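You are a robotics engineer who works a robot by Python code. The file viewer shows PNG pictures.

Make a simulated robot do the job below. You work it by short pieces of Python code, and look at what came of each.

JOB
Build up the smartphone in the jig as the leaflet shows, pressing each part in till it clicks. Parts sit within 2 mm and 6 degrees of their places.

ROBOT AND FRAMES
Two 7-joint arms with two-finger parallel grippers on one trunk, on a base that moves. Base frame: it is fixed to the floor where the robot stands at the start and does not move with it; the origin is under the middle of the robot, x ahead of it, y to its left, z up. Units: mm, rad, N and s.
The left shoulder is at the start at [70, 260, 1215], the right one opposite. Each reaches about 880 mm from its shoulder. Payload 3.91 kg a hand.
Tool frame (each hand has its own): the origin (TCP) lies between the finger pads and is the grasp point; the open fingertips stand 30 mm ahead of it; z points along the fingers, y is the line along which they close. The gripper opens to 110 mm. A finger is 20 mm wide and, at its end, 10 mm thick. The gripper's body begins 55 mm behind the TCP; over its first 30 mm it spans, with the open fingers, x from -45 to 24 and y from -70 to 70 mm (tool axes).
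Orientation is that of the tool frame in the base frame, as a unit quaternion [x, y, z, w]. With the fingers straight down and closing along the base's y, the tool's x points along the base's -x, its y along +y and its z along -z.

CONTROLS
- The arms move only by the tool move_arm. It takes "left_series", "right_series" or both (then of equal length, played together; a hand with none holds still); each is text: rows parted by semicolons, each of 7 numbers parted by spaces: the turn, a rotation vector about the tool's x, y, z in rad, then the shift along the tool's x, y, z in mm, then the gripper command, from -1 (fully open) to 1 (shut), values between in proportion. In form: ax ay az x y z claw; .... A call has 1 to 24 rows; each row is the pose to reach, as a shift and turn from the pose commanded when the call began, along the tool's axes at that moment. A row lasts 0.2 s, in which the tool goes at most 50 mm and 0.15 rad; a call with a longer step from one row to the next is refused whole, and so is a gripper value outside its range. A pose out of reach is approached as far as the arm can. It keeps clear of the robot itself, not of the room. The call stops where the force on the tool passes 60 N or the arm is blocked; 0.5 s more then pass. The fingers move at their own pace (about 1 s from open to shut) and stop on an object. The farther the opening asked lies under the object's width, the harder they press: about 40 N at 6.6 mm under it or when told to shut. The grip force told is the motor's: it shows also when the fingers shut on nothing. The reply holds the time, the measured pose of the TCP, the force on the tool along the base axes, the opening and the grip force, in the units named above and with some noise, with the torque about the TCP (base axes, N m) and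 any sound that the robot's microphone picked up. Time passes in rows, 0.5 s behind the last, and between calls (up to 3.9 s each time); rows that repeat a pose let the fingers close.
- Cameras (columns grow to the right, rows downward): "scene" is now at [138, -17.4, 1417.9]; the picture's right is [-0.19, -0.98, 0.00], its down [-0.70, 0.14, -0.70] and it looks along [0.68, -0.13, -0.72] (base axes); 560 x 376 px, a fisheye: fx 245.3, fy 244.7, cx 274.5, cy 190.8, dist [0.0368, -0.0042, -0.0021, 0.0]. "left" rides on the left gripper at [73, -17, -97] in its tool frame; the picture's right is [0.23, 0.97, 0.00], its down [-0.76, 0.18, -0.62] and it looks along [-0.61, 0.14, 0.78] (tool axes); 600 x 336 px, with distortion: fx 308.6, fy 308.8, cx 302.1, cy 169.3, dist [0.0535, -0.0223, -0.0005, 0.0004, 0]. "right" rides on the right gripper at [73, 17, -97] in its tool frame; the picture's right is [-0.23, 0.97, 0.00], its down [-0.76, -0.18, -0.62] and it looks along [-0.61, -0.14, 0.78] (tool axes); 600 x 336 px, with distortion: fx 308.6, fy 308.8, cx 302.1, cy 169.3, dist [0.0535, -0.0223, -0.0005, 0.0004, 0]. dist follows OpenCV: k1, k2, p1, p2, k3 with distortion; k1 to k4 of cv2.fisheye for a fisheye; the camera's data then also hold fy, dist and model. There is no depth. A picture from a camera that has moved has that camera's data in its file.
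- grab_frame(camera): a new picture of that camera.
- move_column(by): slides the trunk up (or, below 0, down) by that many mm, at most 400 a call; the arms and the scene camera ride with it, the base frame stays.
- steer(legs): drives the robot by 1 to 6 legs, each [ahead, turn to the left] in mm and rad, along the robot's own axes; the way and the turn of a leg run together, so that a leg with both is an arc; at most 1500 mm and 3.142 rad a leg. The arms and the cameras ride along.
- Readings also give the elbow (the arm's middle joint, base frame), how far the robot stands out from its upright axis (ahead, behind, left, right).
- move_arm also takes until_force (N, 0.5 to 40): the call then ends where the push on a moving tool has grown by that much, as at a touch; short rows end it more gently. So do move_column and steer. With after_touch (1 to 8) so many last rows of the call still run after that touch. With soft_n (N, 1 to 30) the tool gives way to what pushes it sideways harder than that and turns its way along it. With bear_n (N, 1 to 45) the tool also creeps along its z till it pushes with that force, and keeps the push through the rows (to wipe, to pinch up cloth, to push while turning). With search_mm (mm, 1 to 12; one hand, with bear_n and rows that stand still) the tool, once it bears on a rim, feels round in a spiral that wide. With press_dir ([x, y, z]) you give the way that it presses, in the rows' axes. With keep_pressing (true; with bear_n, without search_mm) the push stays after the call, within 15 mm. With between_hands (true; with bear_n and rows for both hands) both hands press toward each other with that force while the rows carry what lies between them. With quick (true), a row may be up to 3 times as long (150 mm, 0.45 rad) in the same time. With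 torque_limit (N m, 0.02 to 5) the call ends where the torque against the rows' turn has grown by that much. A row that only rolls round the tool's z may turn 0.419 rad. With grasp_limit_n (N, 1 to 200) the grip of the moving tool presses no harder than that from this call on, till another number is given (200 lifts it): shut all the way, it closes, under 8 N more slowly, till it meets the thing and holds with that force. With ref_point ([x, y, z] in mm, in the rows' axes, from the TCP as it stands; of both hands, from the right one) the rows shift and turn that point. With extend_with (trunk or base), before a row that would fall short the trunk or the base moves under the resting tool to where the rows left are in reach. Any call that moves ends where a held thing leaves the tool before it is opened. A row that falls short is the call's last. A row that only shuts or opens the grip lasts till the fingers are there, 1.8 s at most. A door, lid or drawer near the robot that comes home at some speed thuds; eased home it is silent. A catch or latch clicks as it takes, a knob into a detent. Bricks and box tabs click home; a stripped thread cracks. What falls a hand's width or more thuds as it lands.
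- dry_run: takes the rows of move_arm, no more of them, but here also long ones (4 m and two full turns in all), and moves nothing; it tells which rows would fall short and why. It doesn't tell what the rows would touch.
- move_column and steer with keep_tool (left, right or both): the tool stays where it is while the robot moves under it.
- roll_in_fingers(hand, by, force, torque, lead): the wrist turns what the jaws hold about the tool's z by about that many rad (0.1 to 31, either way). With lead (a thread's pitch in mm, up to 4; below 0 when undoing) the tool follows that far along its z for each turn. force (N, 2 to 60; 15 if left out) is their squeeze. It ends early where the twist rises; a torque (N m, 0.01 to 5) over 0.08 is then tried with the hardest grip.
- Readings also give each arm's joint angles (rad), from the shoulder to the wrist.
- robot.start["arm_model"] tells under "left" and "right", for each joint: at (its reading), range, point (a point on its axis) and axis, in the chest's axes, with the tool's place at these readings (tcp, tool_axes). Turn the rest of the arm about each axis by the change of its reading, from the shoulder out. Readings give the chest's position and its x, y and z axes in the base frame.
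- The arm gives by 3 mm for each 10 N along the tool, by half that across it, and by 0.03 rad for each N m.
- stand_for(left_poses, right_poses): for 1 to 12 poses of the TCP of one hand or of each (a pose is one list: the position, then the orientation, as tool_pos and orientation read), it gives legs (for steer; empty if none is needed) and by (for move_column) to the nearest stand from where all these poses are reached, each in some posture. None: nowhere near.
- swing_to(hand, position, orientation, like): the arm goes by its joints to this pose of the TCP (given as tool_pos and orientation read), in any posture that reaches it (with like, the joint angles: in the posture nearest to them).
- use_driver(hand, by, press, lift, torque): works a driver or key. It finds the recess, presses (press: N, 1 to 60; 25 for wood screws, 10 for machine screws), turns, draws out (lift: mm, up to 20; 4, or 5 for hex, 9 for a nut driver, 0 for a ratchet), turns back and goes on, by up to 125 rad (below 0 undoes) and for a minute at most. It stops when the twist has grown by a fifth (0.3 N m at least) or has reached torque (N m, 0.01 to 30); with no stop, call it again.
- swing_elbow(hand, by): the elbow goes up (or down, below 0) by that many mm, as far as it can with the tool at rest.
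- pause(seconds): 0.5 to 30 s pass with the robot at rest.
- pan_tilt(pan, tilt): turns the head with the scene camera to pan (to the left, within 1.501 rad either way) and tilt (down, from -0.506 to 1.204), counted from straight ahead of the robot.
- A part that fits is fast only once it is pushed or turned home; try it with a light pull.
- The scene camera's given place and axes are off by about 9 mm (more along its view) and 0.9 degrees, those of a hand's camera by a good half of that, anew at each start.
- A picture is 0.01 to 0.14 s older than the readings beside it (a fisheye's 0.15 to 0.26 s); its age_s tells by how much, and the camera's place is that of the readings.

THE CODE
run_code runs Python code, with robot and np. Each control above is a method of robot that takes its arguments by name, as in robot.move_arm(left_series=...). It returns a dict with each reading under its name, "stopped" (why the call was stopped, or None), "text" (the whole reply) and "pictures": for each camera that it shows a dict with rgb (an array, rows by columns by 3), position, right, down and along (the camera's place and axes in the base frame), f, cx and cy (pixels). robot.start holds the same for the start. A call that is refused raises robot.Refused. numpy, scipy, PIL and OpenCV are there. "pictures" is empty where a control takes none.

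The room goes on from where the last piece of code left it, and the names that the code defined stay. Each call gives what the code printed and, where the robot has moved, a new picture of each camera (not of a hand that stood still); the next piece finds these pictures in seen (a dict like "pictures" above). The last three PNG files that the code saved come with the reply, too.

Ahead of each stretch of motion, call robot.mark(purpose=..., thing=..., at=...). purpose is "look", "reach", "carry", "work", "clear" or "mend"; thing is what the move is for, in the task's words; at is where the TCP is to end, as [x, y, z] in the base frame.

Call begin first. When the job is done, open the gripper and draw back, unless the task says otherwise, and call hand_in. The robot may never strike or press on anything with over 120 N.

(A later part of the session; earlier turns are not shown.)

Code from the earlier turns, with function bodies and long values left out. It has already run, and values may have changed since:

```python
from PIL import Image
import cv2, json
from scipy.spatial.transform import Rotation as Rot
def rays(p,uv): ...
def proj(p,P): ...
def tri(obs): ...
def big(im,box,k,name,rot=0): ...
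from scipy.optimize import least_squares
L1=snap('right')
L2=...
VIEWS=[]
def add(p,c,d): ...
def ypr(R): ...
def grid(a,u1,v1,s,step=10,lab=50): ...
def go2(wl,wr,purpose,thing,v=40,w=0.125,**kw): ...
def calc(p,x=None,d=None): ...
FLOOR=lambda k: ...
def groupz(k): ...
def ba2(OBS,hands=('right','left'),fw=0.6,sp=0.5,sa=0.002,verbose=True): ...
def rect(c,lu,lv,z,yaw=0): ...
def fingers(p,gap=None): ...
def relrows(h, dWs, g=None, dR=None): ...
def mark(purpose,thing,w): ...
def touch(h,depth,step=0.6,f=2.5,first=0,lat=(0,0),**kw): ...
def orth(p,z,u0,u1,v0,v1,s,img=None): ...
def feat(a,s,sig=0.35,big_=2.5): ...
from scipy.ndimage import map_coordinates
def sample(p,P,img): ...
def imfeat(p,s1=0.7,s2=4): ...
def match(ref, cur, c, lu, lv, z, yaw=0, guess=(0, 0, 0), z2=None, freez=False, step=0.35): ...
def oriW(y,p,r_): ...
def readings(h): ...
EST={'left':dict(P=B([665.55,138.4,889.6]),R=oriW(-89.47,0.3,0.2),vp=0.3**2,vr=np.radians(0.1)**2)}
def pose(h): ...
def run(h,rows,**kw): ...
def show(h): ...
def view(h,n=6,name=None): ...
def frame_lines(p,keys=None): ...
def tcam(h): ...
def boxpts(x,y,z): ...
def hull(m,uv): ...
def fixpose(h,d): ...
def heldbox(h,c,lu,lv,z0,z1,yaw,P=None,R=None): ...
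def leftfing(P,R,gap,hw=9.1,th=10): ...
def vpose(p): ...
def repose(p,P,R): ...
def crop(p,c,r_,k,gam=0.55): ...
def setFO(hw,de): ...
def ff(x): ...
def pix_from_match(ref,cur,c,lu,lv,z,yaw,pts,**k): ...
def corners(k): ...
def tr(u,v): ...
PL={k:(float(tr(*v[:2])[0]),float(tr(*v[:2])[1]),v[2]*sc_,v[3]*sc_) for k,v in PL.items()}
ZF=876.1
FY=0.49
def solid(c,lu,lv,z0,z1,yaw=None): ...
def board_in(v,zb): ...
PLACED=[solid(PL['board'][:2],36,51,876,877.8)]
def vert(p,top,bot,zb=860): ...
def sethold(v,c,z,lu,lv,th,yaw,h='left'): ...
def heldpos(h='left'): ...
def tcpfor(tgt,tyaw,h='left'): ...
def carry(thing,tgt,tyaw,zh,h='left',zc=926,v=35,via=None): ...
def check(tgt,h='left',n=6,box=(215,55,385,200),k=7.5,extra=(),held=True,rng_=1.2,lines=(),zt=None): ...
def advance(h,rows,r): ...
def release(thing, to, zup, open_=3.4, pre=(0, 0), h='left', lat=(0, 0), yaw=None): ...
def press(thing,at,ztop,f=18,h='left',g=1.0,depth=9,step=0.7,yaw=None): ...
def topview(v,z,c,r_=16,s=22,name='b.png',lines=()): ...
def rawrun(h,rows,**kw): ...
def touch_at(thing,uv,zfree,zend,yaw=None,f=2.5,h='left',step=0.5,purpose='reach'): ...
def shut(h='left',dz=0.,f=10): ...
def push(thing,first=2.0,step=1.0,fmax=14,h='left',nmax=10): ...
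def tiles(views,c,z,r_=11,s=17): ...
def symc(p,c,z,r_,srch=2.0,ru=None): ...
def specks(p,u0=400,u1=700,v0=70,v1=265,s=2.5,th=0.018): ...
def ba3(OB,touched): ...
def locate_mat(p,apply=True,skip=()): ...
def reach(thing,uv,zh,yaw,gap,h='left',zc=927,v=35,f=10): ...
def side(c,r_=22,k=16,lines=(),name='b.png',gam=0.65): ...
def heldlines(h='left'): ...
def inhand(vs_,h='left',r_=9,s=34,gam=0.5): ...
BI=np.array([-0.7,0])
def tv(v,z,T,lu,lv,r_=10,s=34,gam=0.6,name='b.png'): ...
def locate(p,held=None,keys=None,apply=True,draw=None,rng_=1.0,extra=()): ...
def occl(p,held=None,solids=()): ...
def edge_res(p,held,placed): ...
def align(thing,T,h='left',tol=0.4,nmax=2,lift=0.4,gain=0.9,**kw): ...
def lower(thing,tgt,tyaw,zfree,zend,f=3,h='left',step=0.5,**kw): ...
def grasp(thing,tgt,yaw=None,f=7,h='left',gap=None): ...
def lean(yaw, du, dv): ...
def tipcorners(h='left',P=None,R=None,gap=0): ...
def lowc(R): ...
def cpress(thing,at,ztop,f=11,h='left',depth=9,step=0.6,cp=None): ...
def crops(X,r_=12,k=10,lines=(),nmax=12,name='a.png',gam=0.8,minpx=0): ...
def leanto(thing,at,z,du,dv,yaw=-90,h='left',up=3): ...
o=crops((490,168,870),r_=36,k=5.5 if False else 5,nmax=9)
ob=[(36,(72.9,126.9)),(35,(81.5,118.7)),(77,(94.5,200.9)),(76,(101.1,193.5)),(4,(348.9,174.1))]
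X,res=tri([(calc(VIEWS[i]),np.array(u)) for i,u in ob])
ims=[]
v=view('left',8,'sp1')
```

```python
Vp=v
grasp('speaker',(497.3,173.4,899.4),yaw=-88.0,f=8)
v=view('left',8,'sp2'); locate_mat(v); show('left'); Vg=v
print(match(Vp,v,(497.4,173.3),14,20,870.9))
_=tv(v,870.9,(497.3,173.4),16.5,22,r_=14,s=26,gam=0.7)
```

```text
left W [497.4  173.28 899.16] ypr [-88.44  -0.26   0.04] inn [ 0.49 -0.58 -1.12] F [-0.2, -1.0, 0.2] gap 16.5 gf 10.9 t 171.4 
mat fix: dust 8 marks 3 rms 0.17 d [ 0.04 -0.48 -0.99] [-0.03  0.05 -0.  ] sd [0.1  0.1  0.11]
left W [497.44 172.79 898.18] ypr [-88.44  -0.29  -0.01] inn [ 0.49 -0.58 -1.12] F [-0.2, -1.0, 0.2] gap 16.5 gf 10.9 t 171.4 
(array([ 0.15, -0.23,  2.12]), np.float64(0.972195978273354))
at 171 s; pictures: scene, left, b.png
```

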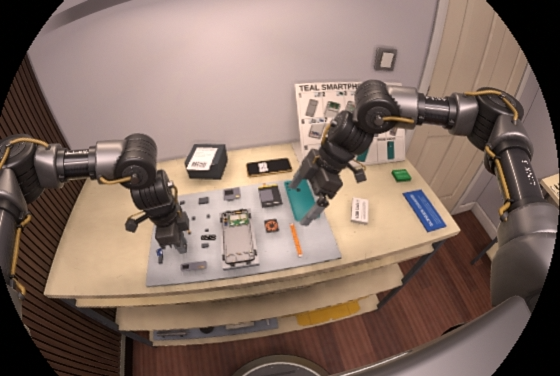

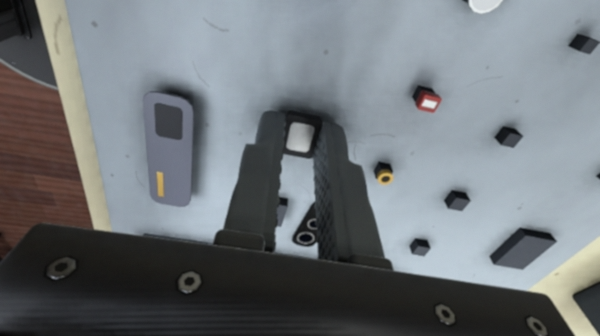

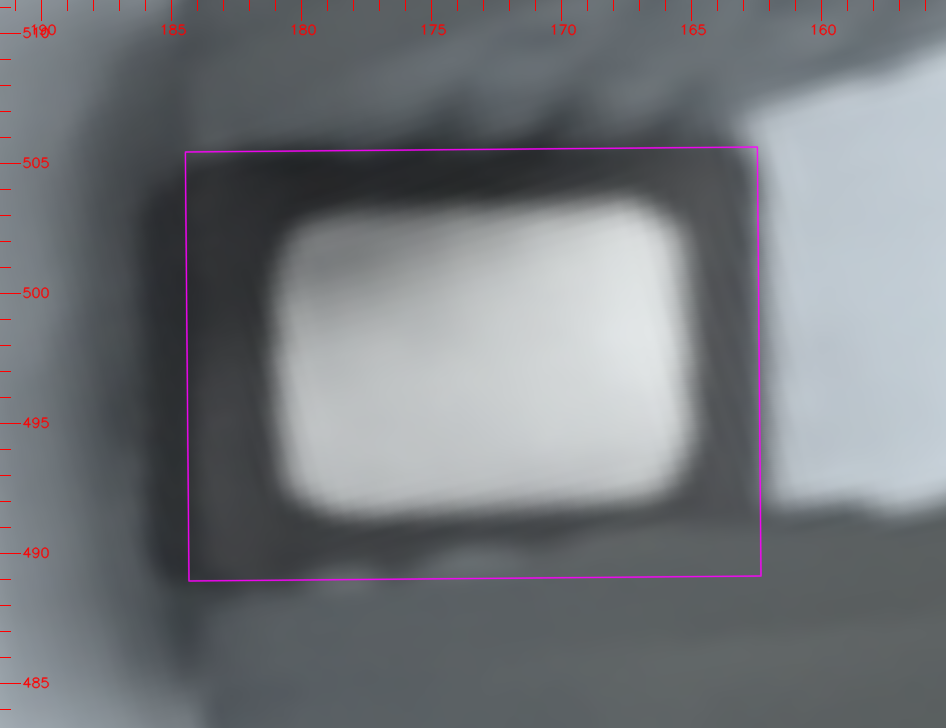

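```python
def fitrect(v,z,c,lu,lv,yaw,sides=(0,1,2,3),rng=1.2,frac=0.6,sign=0,chan=None,free=True,log=False,verbose=True,frs=None):
    # sides: 0 far(+u),1 left(+v),2 near,3 right ; sign +1: brighter inside
    cam=calc(v); I=v['f32'].mean(2) if chan is None else v['f32']@np.array(chan,np.float32)
    if log: I=np.log(np.maximum(I,0)+15)
    I=cv2.GaussianBlur(I.astype(np.float32),(0,0),0.5); x=np.array([c[0],c[1],yaw,lu,lv],float); x0=x.copy()
    for it in range(3):
        a=np.radians(x[2]); eu=np.array([np.cos(a),np.sin(a)]); ev=np.array([-eu[1],eu[0]]); ob=[]
        for s in sides:
            n,t,hn,ht=[(eu,ev,x[3]/2,x[4]/2),(ev,eu,x[4]/2,x[3]/2),(-eu,ev,x[3]/2,x[4]/2),(-ev,eu,x[4]/2,x[3]/2)][s]
            f0,f1=(-frac,frac) if frs is None or s not in frs else frs[s]
            for q in np.linspace(f0*ht,f1*ht,max(4,int((f1-f0)*ht/1.2))):
                os_=np.arange(-rng-.2,rng+.21,.05); P=x[:2]+t*q+n*hn+os_[:,None,None]*n+np.linspace(-.5,.5,3)[None,:,None]*t
                uv=proj(cam,np.c_[P.reshape(-1,2),np.full(P.size//2,z)])
                if uv.min()<2 or uv[:,0].max()>597 or uv[:,1].max()>333: continue
                pr=map_coordinates(I,[uv[:,1],uv[:,0]],order=3,prefilter=False).reshape(len(os_),3).mean(1); g=-np.gradient(pr); g=np.abs(g) if sign==0 else g*sign
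                j=g.argmax()
                if j<2 or j>len(g)-3: continue
                w=np.clip(g-0.6*g[j],0,None)*(abs(os_-os_[j])<0.7); ob.append((s,x[:2]+t*q+n*(hn+(w*os_).sum()/w.sum())))
        S=np.array([o[0] for o in ob]); Q=np.array([o[1] for o in ob])
        def f(y):
            a=np.radians(y[2]); eu=np.array([np.cos(a),np.sin(a)]); ev=np.array([-eu[1],eu[0]]); N=np.array([eu,ev,-eu,-ev])[S]
            return np.r_[(((Q-y[:2])*N).sum(1)-np.where(S%2==0,y[3],y[4])/2)/0.1,(y[3:]-x0[3:])/(1.0 if free else .01),(y[:3]-x0[:3])/10]
        s_=least_squares(f,x,loss='soft_l1'); x=s_.x
    if verbose: print('rect c',x[:2],'yaw %.2f size'%x[2],x[3:],'n',np.bincount(S,minlength=4),'rms %.2f'%(s_.fun[:len(S)].std()*.1))
    return x
for q in (Vp,Vg): x=fitrect(q,870.9,(497.4,173.2),11.7,15.7,2,sign=1)
```

```text
rect c [497.4  173.21] yaw 1.65 size [11.29 15.33] n [7 5 7 5] rms 0.04
rect c [497.49 173.03] yaw 2.54 size [11.31 15.57] n [7 5 7 5] rms 0.04
at 171 s; pictures: none, as the robot has not moved
```

```python
sethold(Vg,(497.5,173.2),871.2,16.5,22,4.0,2.4)
T=np.array(PL['spk'][:2])+[0,-0.1]
carry('speaker',T+0.5*np.array(BI),FY,917)
v=check(T,box=(200,45,400,200),k=6)
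hp,hy=heldpos(); x=fitrect(v,hp[2],hp[:2],11.3,15.4,hy,sign=1)
```

```text
in hand [ 0.54  0.07 26.97] rel yaw 90.84
left W [438.74  42.53 917.24] ypr [-90.31  -0.03   0.08] inn [-0.38 -0.4   0.36] F [0.3, 0.4, -0.5] gap 16.5 gf 10.2 t 173.3 
locate n 73 (u 23 ) rms 0.08 d [ 0.15 -0.37 -0.11] [ 0.12 -0.03  0.07]
  coarse [-1. -1.] total [-0.85 -1.37 -0.11]
left W [437.88  41.16 917.13] ypr [-90.24   0.1    0.11] inn [-0.38 -0.4   0.36] F [0.3, 0.4, -0.5] gap 16.5 gf 10.2 t 173.3 
held [438.01  41.75 890.15] yaw 0.60 err [-1.4  -1.58]
rect c [437.98  41.78] yaw 0.64 size [11.31 15.47] n [7 5 7 5] rms 0.05
at 173 s; pictures: scene, left, a.png
```

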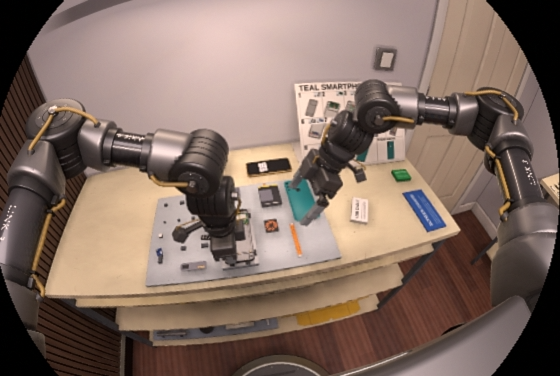

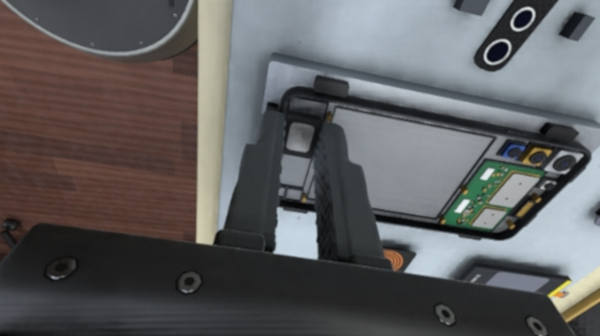

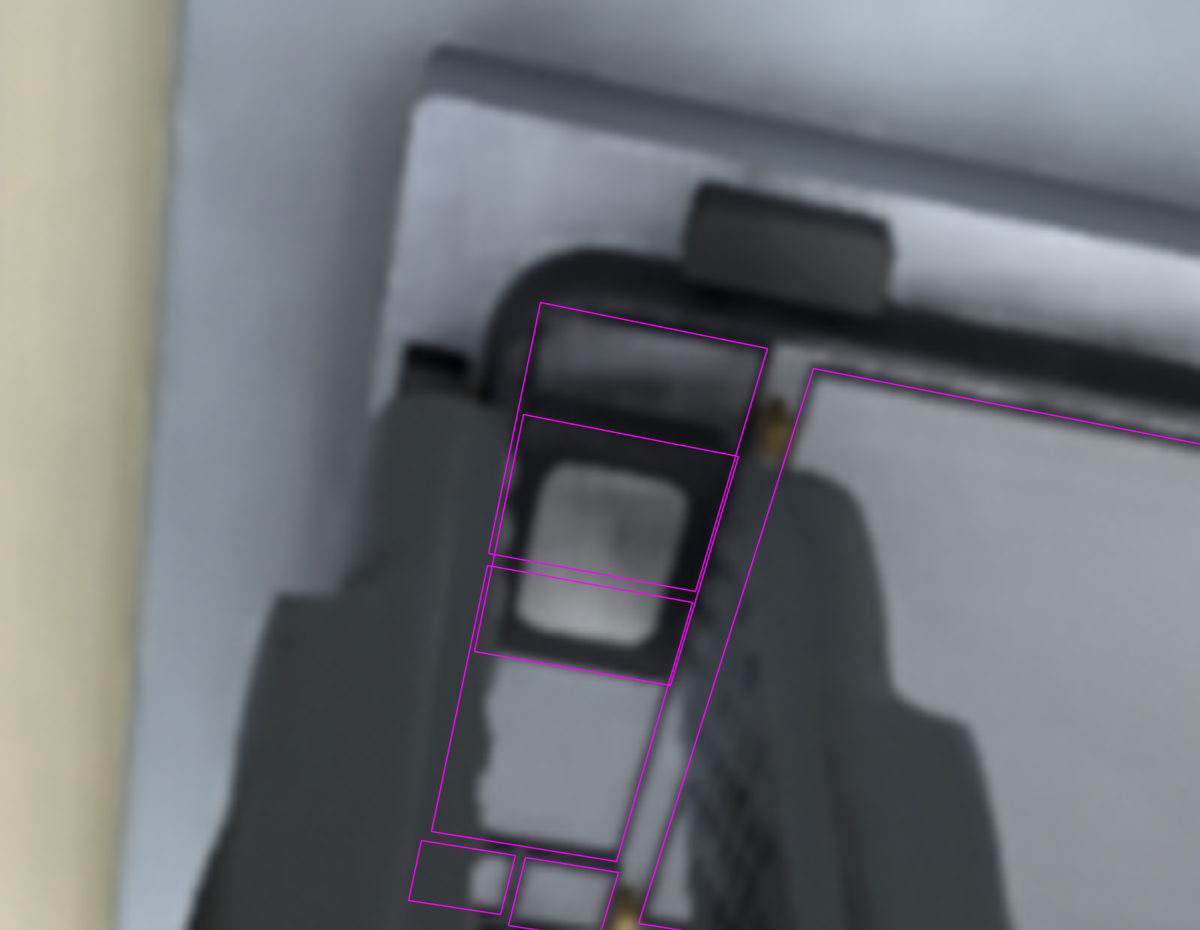

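```python
def tvl(v,z,c,r_,s,gam=0.6,name='b.png',keys=None,extra=()):
    q=dict(v); q['rgb']=np.clip((v['f32']/255)**gam*255,0,255).astype(np.uint8)
    return topview(q,z,c,r_=r_,s=s,name=name,lines=[rect(x[:2],x[2],x[3],z,FY) for k,x in PL.items() if keys is None or k in keys]+list(extra))
a=tvl(v,ZF+0.3,(441,23),31,15,name=None); Image.fromarray(a[150:750]).save('a.png')
o=crops((440,20,876),r_=50,k=4,nmax=6,lines=[rect(PL[k][:2],PL[k][2],PL[k][3],ZF+.3,FY) for k in('spk','sub','motor','red')],name='b.png')
```

```text
at 173 s; pictures: a.png, b.png
```

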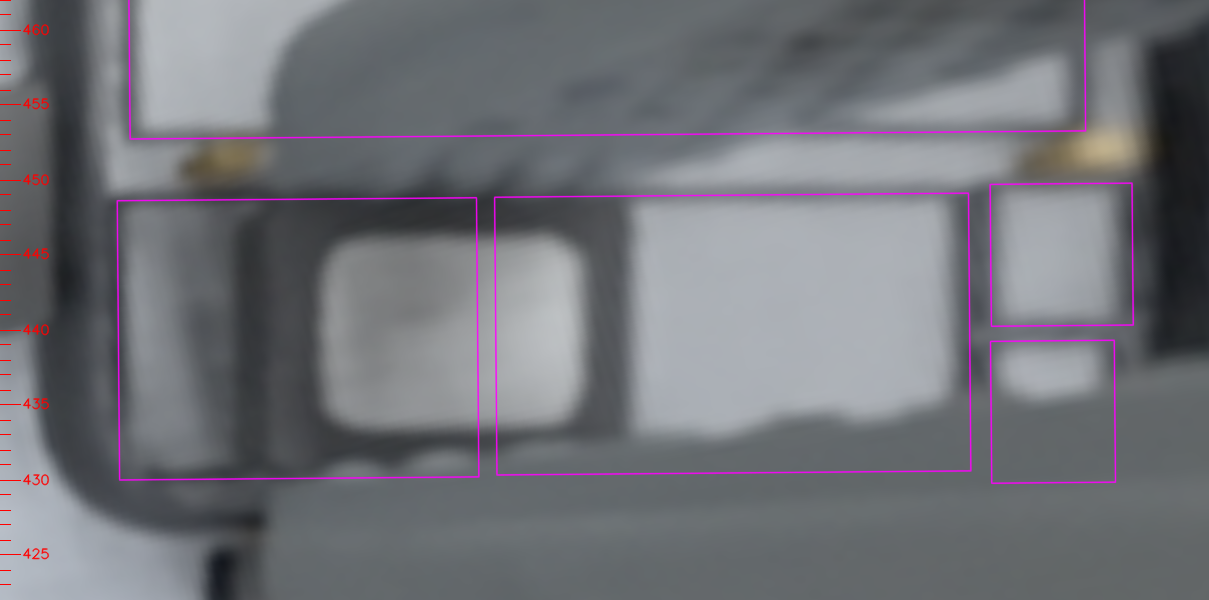

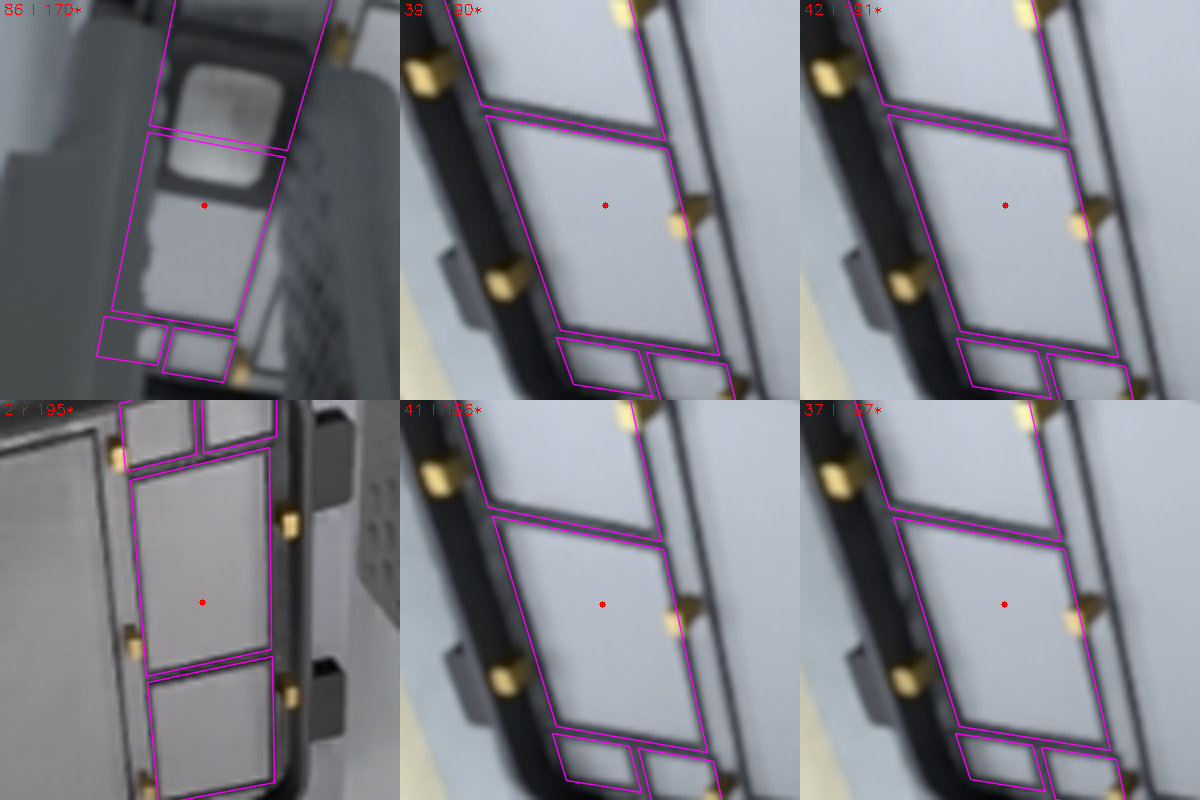

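```python
lower('speaker',T+0.3*np.array(BI),FY,883.3,879.5,f=2.5)
v=check(T,box=(200,45,400,200),k=6)
hp,hy=heldpos(); x=fitrect(v,hp[2],hp[:2],11.3,15.4,hy,sign=1)
```

```text
left W [439.31  43.16 911.72] ypr [-90.27   0.06   0.1 ] inn [ 1.24  2.22 -0.17] F [0.7, 0.8, 1.8] gap 16.5 gf 10.8 t 174.9 STOP stopped in row 6 (left hand): the force on the tool changed 
locate n 71 (u 27 ) rms 0.08 d [-0.32  0.04  0.41] [ 0.11 -0.08  0.02]
  coarse [0.7 0.2] total [0.38 0.24 0.41]
left W [439.68  43.41 912.13] ypr [-90.25   0.18   0.18] inn [ 1.24  2.22 -0.17] F [0.7, 0.8, 1.8] gap 16.5 gf 10.8 t 174.9 STOP stopped in row 6 (left hand): the force on the tool changed 
held [439.84  44.03 885.16] yaw 0.59 err [0.43 0.7 ]
rect c [439.8   44.07] yaw 0.45 size [11.32 15.46] n [7 5 7 5] rms 0.05
at 175 s; pictures: scene, left, a.png
```

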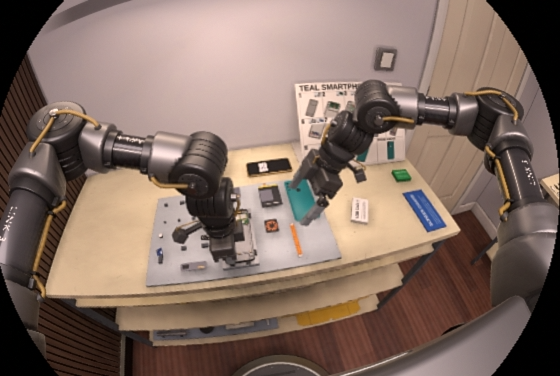

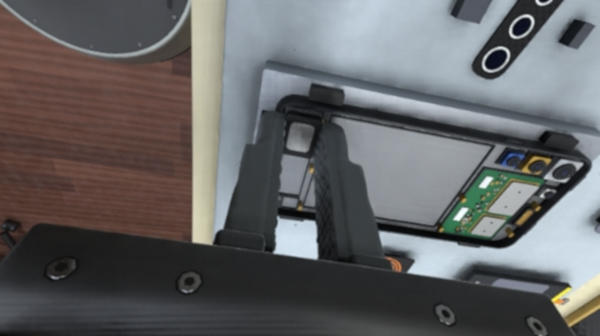

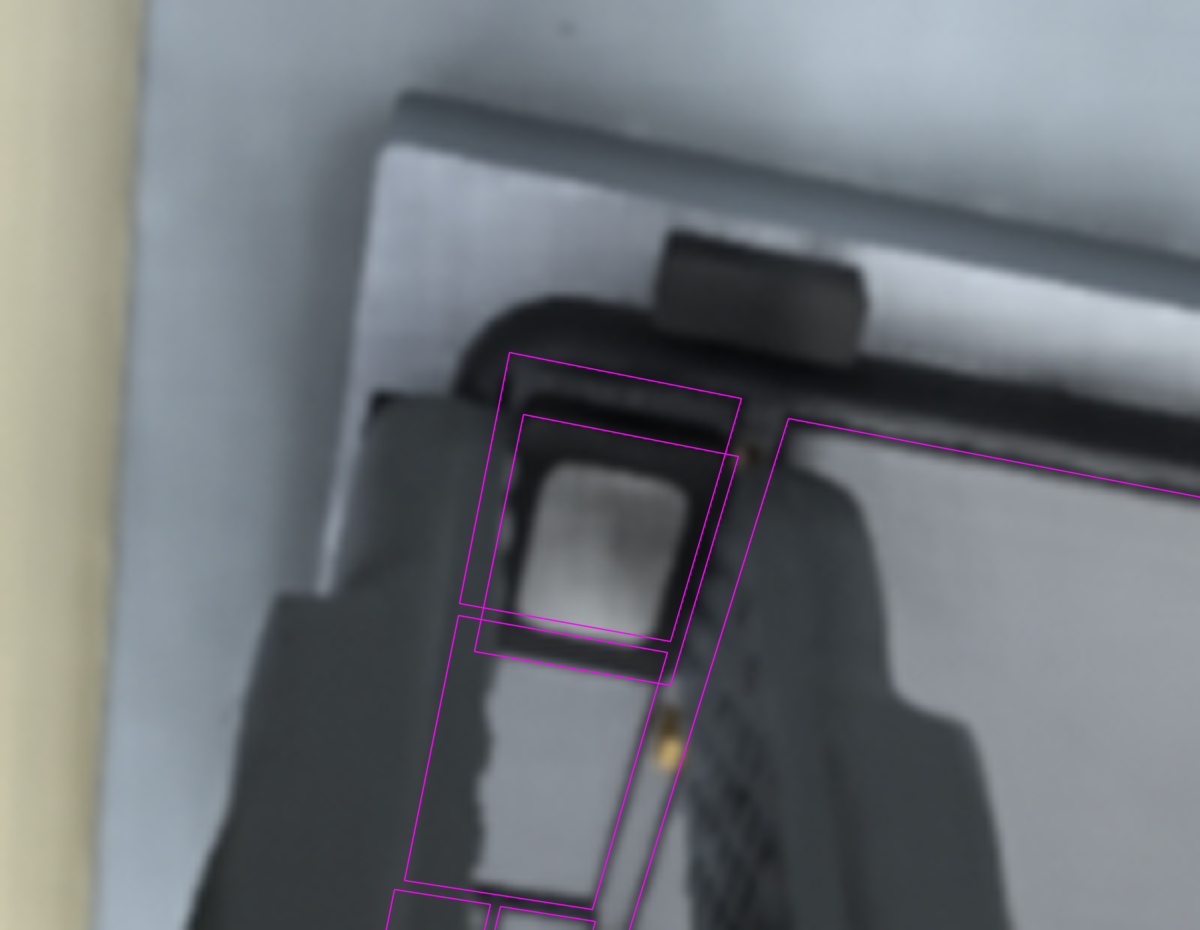

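```python
v=align('speaker',T+0.2*np.array(BI),nmax=1,gain=0.85,box=(200,45,400,200),k=6)
```

```text
locate n 72 (u 27 ) rms 0.10 d [ 0.07 -0.32 -0.1 ] [ 0.07 -0.04 -0.  ]
  coarse [ 0.3 -0. ] total [ 0.37 -0.32 -0.1 ]
left W [439.54  42.57 912.19] ypr [-90.28   0.2    0.2 ] inn [-0.2   0.46 -1.41] F [-0.3, 0.8, 0.5] gap 16.5 gf 10.6 t 175.5 
held [439.71  43.21 885.22] yaw 0.56 err [ 0.44 -0.12]
at 175 s; pictures: scene, a.png
```

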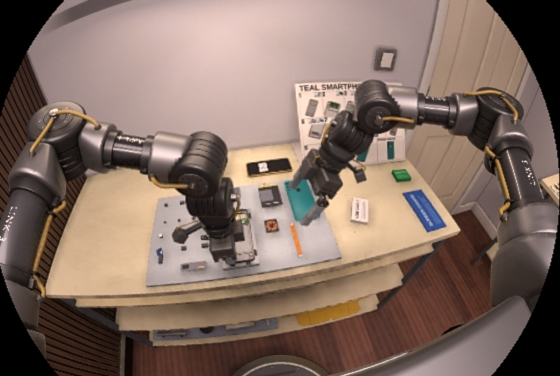

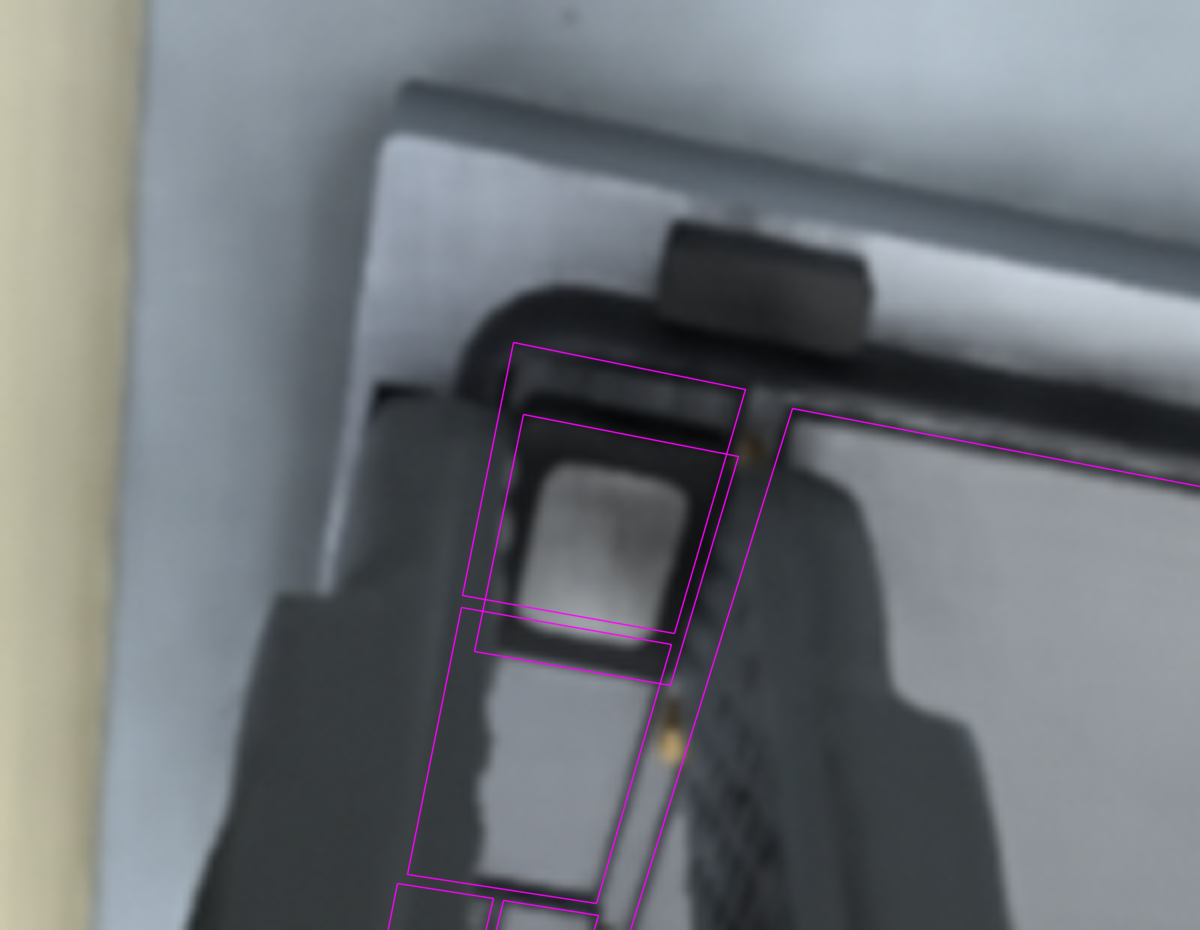

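```python
release('speaker',(441.5,39),889,open_=3.6)
v=check(T,held=False,box=(200,45,400,200),k=6,extra=[solid(T,17,22.5,876,880.6)])
x=fitrect(v,880.5,T,11.3,15.4,FY,sign=1)
_=tv(v,880.5,T,16.5,22,r_=14,s=26,gam=0.6)
```

```text
left W [441.51  39.36 918.86] ypr [-90.3    0.14   0.16] inn [ 0.04  1.86 -0.69] F [0.0, -0.5, 0.1] gap 20.4 gf 0.1 t 176.9 
locate n 81 (u 33 ) rms 0.09 d [-0.17 -0.04  0.21] [ 0.03 -0.03  0.06]
  coarse [-0.3 -0.2] total [-0.47 -0.24  0.21]
left W [441.03  39.12 919.07] ypr [-90.24   0.18   0.19] inn [ 0.04  1.86 -0.69] F [0.0, -0.5, 0.1] gap 20.4 gf 0.1 t 176.9 
rect c [439.32  43.32] yaw 0.29 size [11.33 15.29] n [7 5 7 5] rms 0.03
at 177 s; pictures: scene, left, a.png, b.png
```

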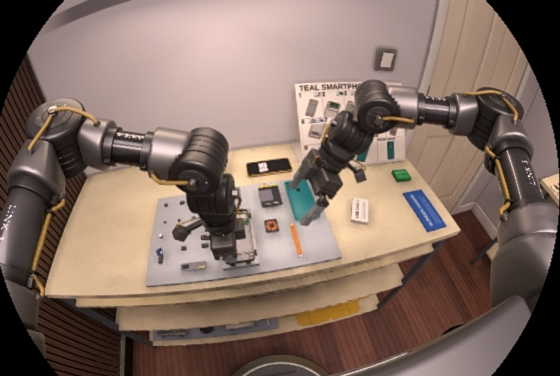

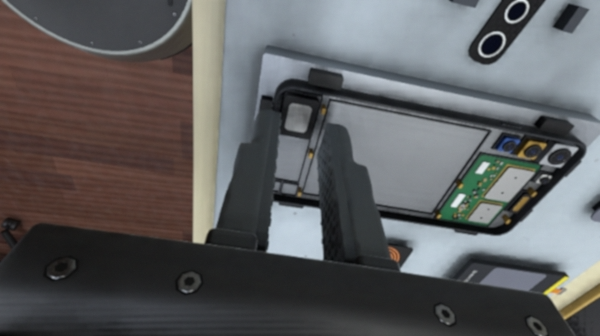

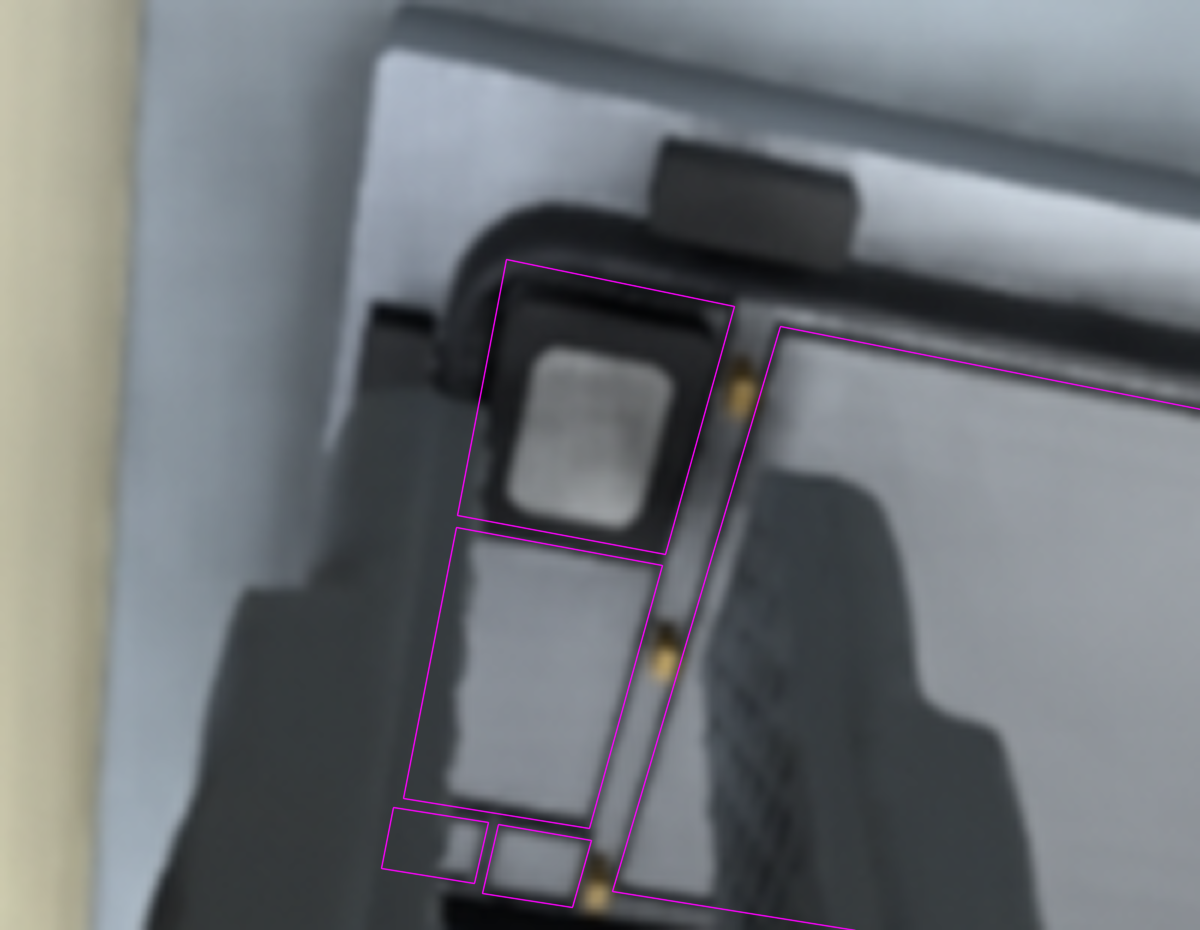

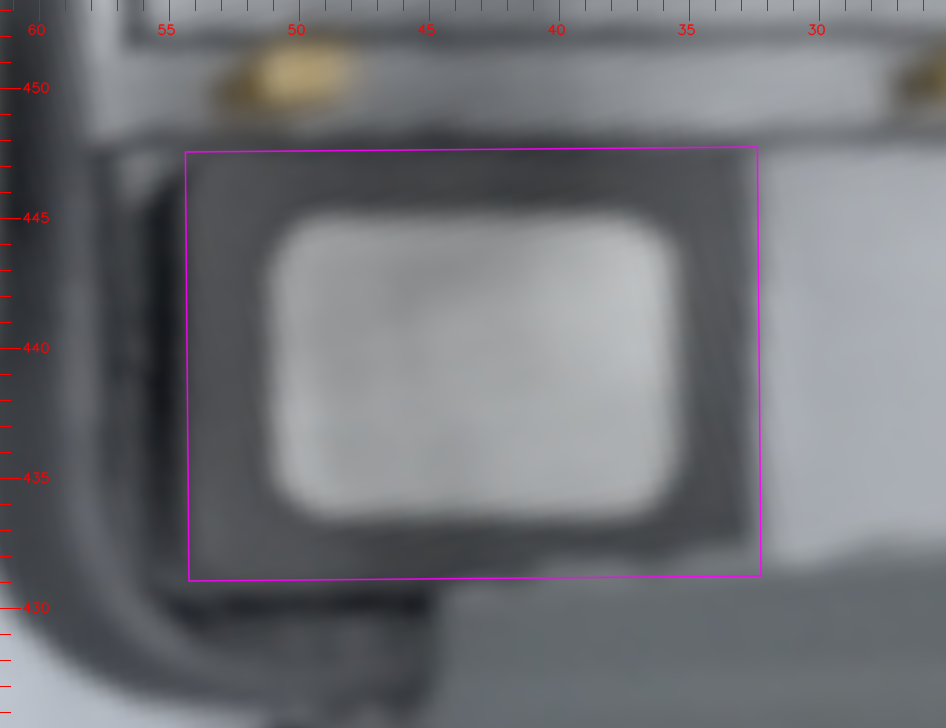

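```python
PLACED.append(solid(T,17,22.5,876,880.3))
r=press('speaker',(442.6,36.6),880.3,f=11,depth=10,step=0.6); print(r.get('heard'))
v=view('left',6); locate(v); show('left'); EST['left']['vp']=.3**2
```

```text
>> heard: snap
left W [442.75  36.69 908.47] ypr [-90.24   0.18   0.19] inn [0.66 0.4  1.  ] F [0.8, 1.4, 1.0] gap 0.1 gf 1.5 t 181.7 STOP stopped in row 17 (left hand): the force on the tool changed
snap
locate n 70 (u 19 ) rms 0.04 d [-0.58  0.53  0.9 ] [-0.05 -0.01  0.01]
  coarse [ 1.  -1.4] total [ 0.42 -0.87  0.9 ]
left W [443.16  35.82 909.37] ypr [-90.23   0.13   0.21] inn [0.66 0.4  1.  ] F [0.8, 1.4, 1.0] gap 0.1 gf 1.5 t 181.7 STOP stopped in row 17 (left hand): the force on the tool changed
at 182 s; pictures: scene, left
```

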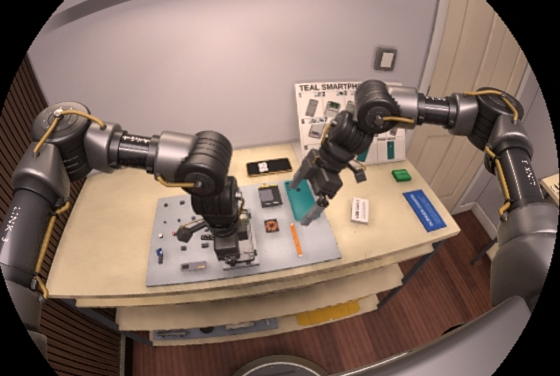

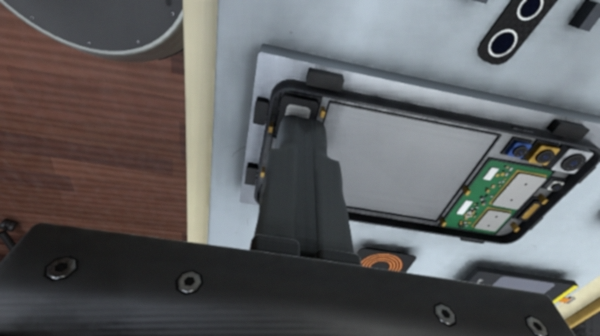

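```python
o=crops((497,245,865),r_=50,k=6,nmax=6,gam=0.75)
for d,i,uv in o: print(i,round(d),uv,calc(VIEWS[i])['position'],'d' in VIEWS[i])
for i,p in enumerate(VIEWS):
    c=calc(p); d=np.array((497,245,865))-c['position']; uv=proj(c,[(497,245,865)])[0]
    if d@c['along']>0 and 0<uv[0]<600 and 0<uv[1]<336 and np.linalg.norm(d)<260: print(i,p['name'],uv,round(np.linalg.norm(d)))
```

```text
29 136 [373.68  88.33] [453.11 287.95 986.52] True
28 147 [371.68  76.54] [451.76 287.9  998.21] True
77 169 [70.75 71.12] [580.52 316.39 993.28] True
76 179 [81.07 71.12] [ 582.23  320.58 1002.88] True
4 522 [350.54 186.21] [ 501.88 -247.66 1038.07] True
38 522 [350.54 186.21] [ 501.88 -247.66 1038.07] False
28 V23 [371.68  76.54] 147
29 V24 [373.68  88.33] 136
53 V42 [309.46 181.97] 172
76 fc1 [81.07 71.12] 179
77 fc2 [70.75 71.12] 169
at 182 s; pictures: a.png
```

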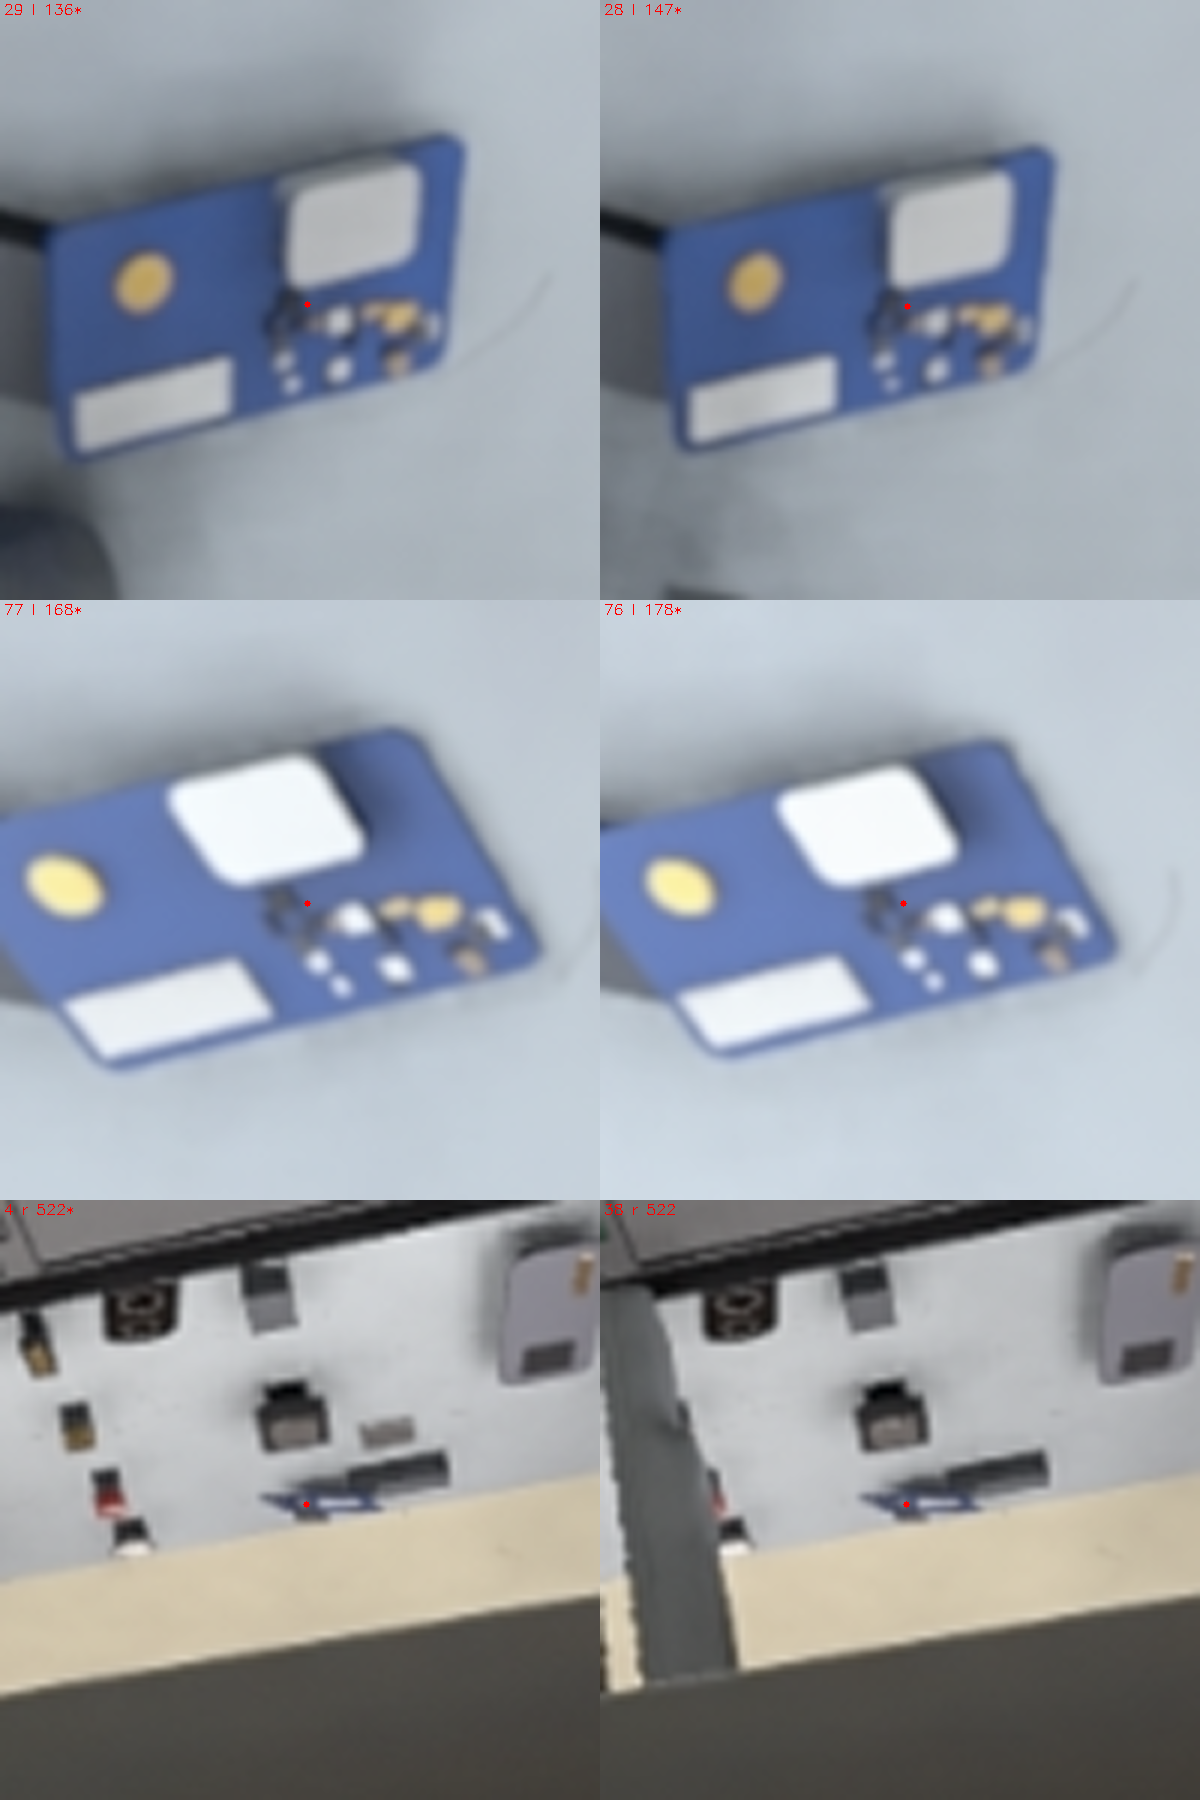

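```python
org={29:(323,38),28:(321,26),77:(20,21),76:(31,21)}
F={'disc':{29:(143,283),28:(155,282),77:(65,286),76:(81,287)},'conn':{29:(154,404),28:(163,400),77:(170,409),76:(175,403)},
'usb':{29:(354,228),28:(352,229),77:(267,220),76:(268,226)},'A':{29:(340,321),28:(337,321),77:(354,319),76:(346,319)},'B':{29:(339,371),28:(336,371),77:(396,369),76:(383,365)},
'C':{29:(292,385),28:(291,385),77:(341,387),76:(334,381)},'gold':{29:(401,317),28:(393,318),77:(438,312),76:(423,312)},
'TR':{29:(467,128),77:(412,120)},'BR':{29:(443,362),77:(552,362)},'BL':{29:(62,466),77:(105,475)}}
FX={}
for k,d in F.items():
    X,res=tri([(calc(VIEWS[i]),np.array(org[i])+np.array(u)/6-.5) for i,u in d.items()]); FX[k]=X; print(k,X,np.abs(res).max())
def rr3(x,lu,lv,r=1.5,n=60):
    # rounded rect outline, local long axis = x
    pts=[];nrm=[]
    for s,(a,b) in enumerate(((1,0),(0,1),(-1,0),(0,-1))):
        L=(lv if a else lu)/2-r
        for t in np.linspace(-L,L,int(2*L)): pts.append((a*lu/2+(0 if a else t),b*lv/2+(t if a else 0),0)); nrm.append((a,b,0))
    R=Rot.from_euler('ZYX',x[3:6],degrees=True).as_matrix(); return np.array(pts)@R.T+x[:3],np.array(nrm)@R.T
def fit3(views,x,feat,free=True,rng=1.5,it=4):
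    x=np.array(x,float)
    for _ in range(it):
        ob=[]
        for p in views:
            c=calc(p); I=cv2.GaussianBlur(feat(p['f32']).astype(np.float32),(0,0),0.6); P,N=rr3(x,x[6],x[7]); m=occl(p) if 'gap' in p else None
            for j,(a,n) in enumerate(zip(P,N)):
                os_=np.arange(-rng,rng+.01,.05); uv=proj(c,a+os_[:,None]*n)
                if uv.min()<2 or uv[:,0].max()>597 or uv[:,1].max()>333: continue
                if m is not None and m[int(uv[len(uv)//2,1]),int(uv[len(uv)//2,0])]: continue
                g=-np.gradient(map_coordinates(I,[uv[:,1],uv[:,0]],order=3,prefilter=False)); k=g.argmax()
                if k<2 or k>len(g)-3 or g[k]<=0: continue
                ob.append((c,a,n,uv[k],j))
        n0=len(P); R0=Rot.from_euler('ZYX',x[3:6],degrees=True).as_matrix(); NL=np.array([o[2] for o in ob])@R0; O=np.array([o[0]['position'] for o in ob]); D=np.array([rays(o[0],o[3])[0] for o in ob]); x0=x.copy()
        def f(y):
            R=Rot.from_euler('ZYX',y[3:6],degrees=True).as_matrix(); t=((y[:3]-O)@R[:,2])/(D@R[:,2]); L=(O+D*t[:,None]-y[:3])@R
            return np.r_[((L*NL).sum(1)-np.where(abs(NL[:,0])>.5,y[6],y[7])/2)/0.12,(y[6:]-x0[6:])/(2 if free else .01),(y[:6]-x0[:6])/20]
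        s=least_squares(f,x,loss='soft_l1'); x=s.x; rng=max(0.8,rng*0.7)
    print('fit3',x,'n',len(ob),'rms %.2f'%(s.fun[:len(ob)].std()*.12)); return x
blue=lambda I:(I[...,2]-I[...,0])/(I.mean(2)+20)
ax=FX['BR']-FX['BL']; ctr=(FX['TR']+FX['BL'])/2; print(ctr,np.linalg.norm(ax),np.degrees(np.arctan2(ax[1],ax[0])),np.degrees(np.arcsin(ax[2]/np.linalg.norm(ax))))
xs=fit3([VIEWS[i] for i in (29,28,77,76)],[*ctr,np.degrees(np.arctan2(ax[1],ax[0])),-np.degrees(np.arcsin(ax[2]/np.linalg.norm(ax))),0,29.8,16.7],blue)
Rs=Rot.from_euler('ZYX',xs[3:6],degrees=True).as_matrix()
for k,X in FX.items(): print(k,(X-xs[:3])@Rs)
def out3(x): 
    R=Rot.from_euler('ZYX',x[3:6],degrees=True).as_matrix(); return rect((0,0),x[6],x[7],0,0)@R.T+x[:3]
print(out3(xs))
o=crops(xs[:3],r_=50,k=6,nmax=4,gam=0.75,lines=[out3(xs)])
```

```text
disc [484.48 244.82 869.19] 0.1
conn [488.58 236.7  868.9 ] 0.2
usb [496.95 251.55 866.88] 0.3
A [499.73 244.49 864.82] 0.2
B [501.5  240.91 864.38] 0.2
C [498.31 239.37 865.62] 0.2
gold [504.35 245.36 862.93] 0.2
TR [503.62 257.74 860.13] 0.1
BR [510.14 241.98 860.22] 0.3
BL [483.79 231.08 870.2 ] 0.0
[493.7  244.41 865.16] 30.211044688807274 22.46973247581196 -19.284316648642147
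fit3 [493.38 244.25 865.25  23.34  18.26  -2.63  30.54  17.1 ] n 315 rms 0.22
disc [-8.78  3.98  1.43]
conn [-8.17 -5.08  0.91]
usb [5.35 5.12 3.72]
A [ 5.77 -2.36  1.33]
B [ 6.1  -6.33  0.8 ]
C [ 2.36 -6.49  0.86]
gold [10.71 -3.38  0.93]
TR [15.61  8.33  0.14]
BR [15.34 -8.71 -0.64]
BL [-14.86  -8.3   -0.08]
[[503.19 257.79 860.1 ]
 [510.19 242.2  860.84]
 [483.56 230.71 870.41]
 [476.57 246.3  869.66]
 [503.19 257.79 860.1 ]]
at 182 s; pictures: a.png
```

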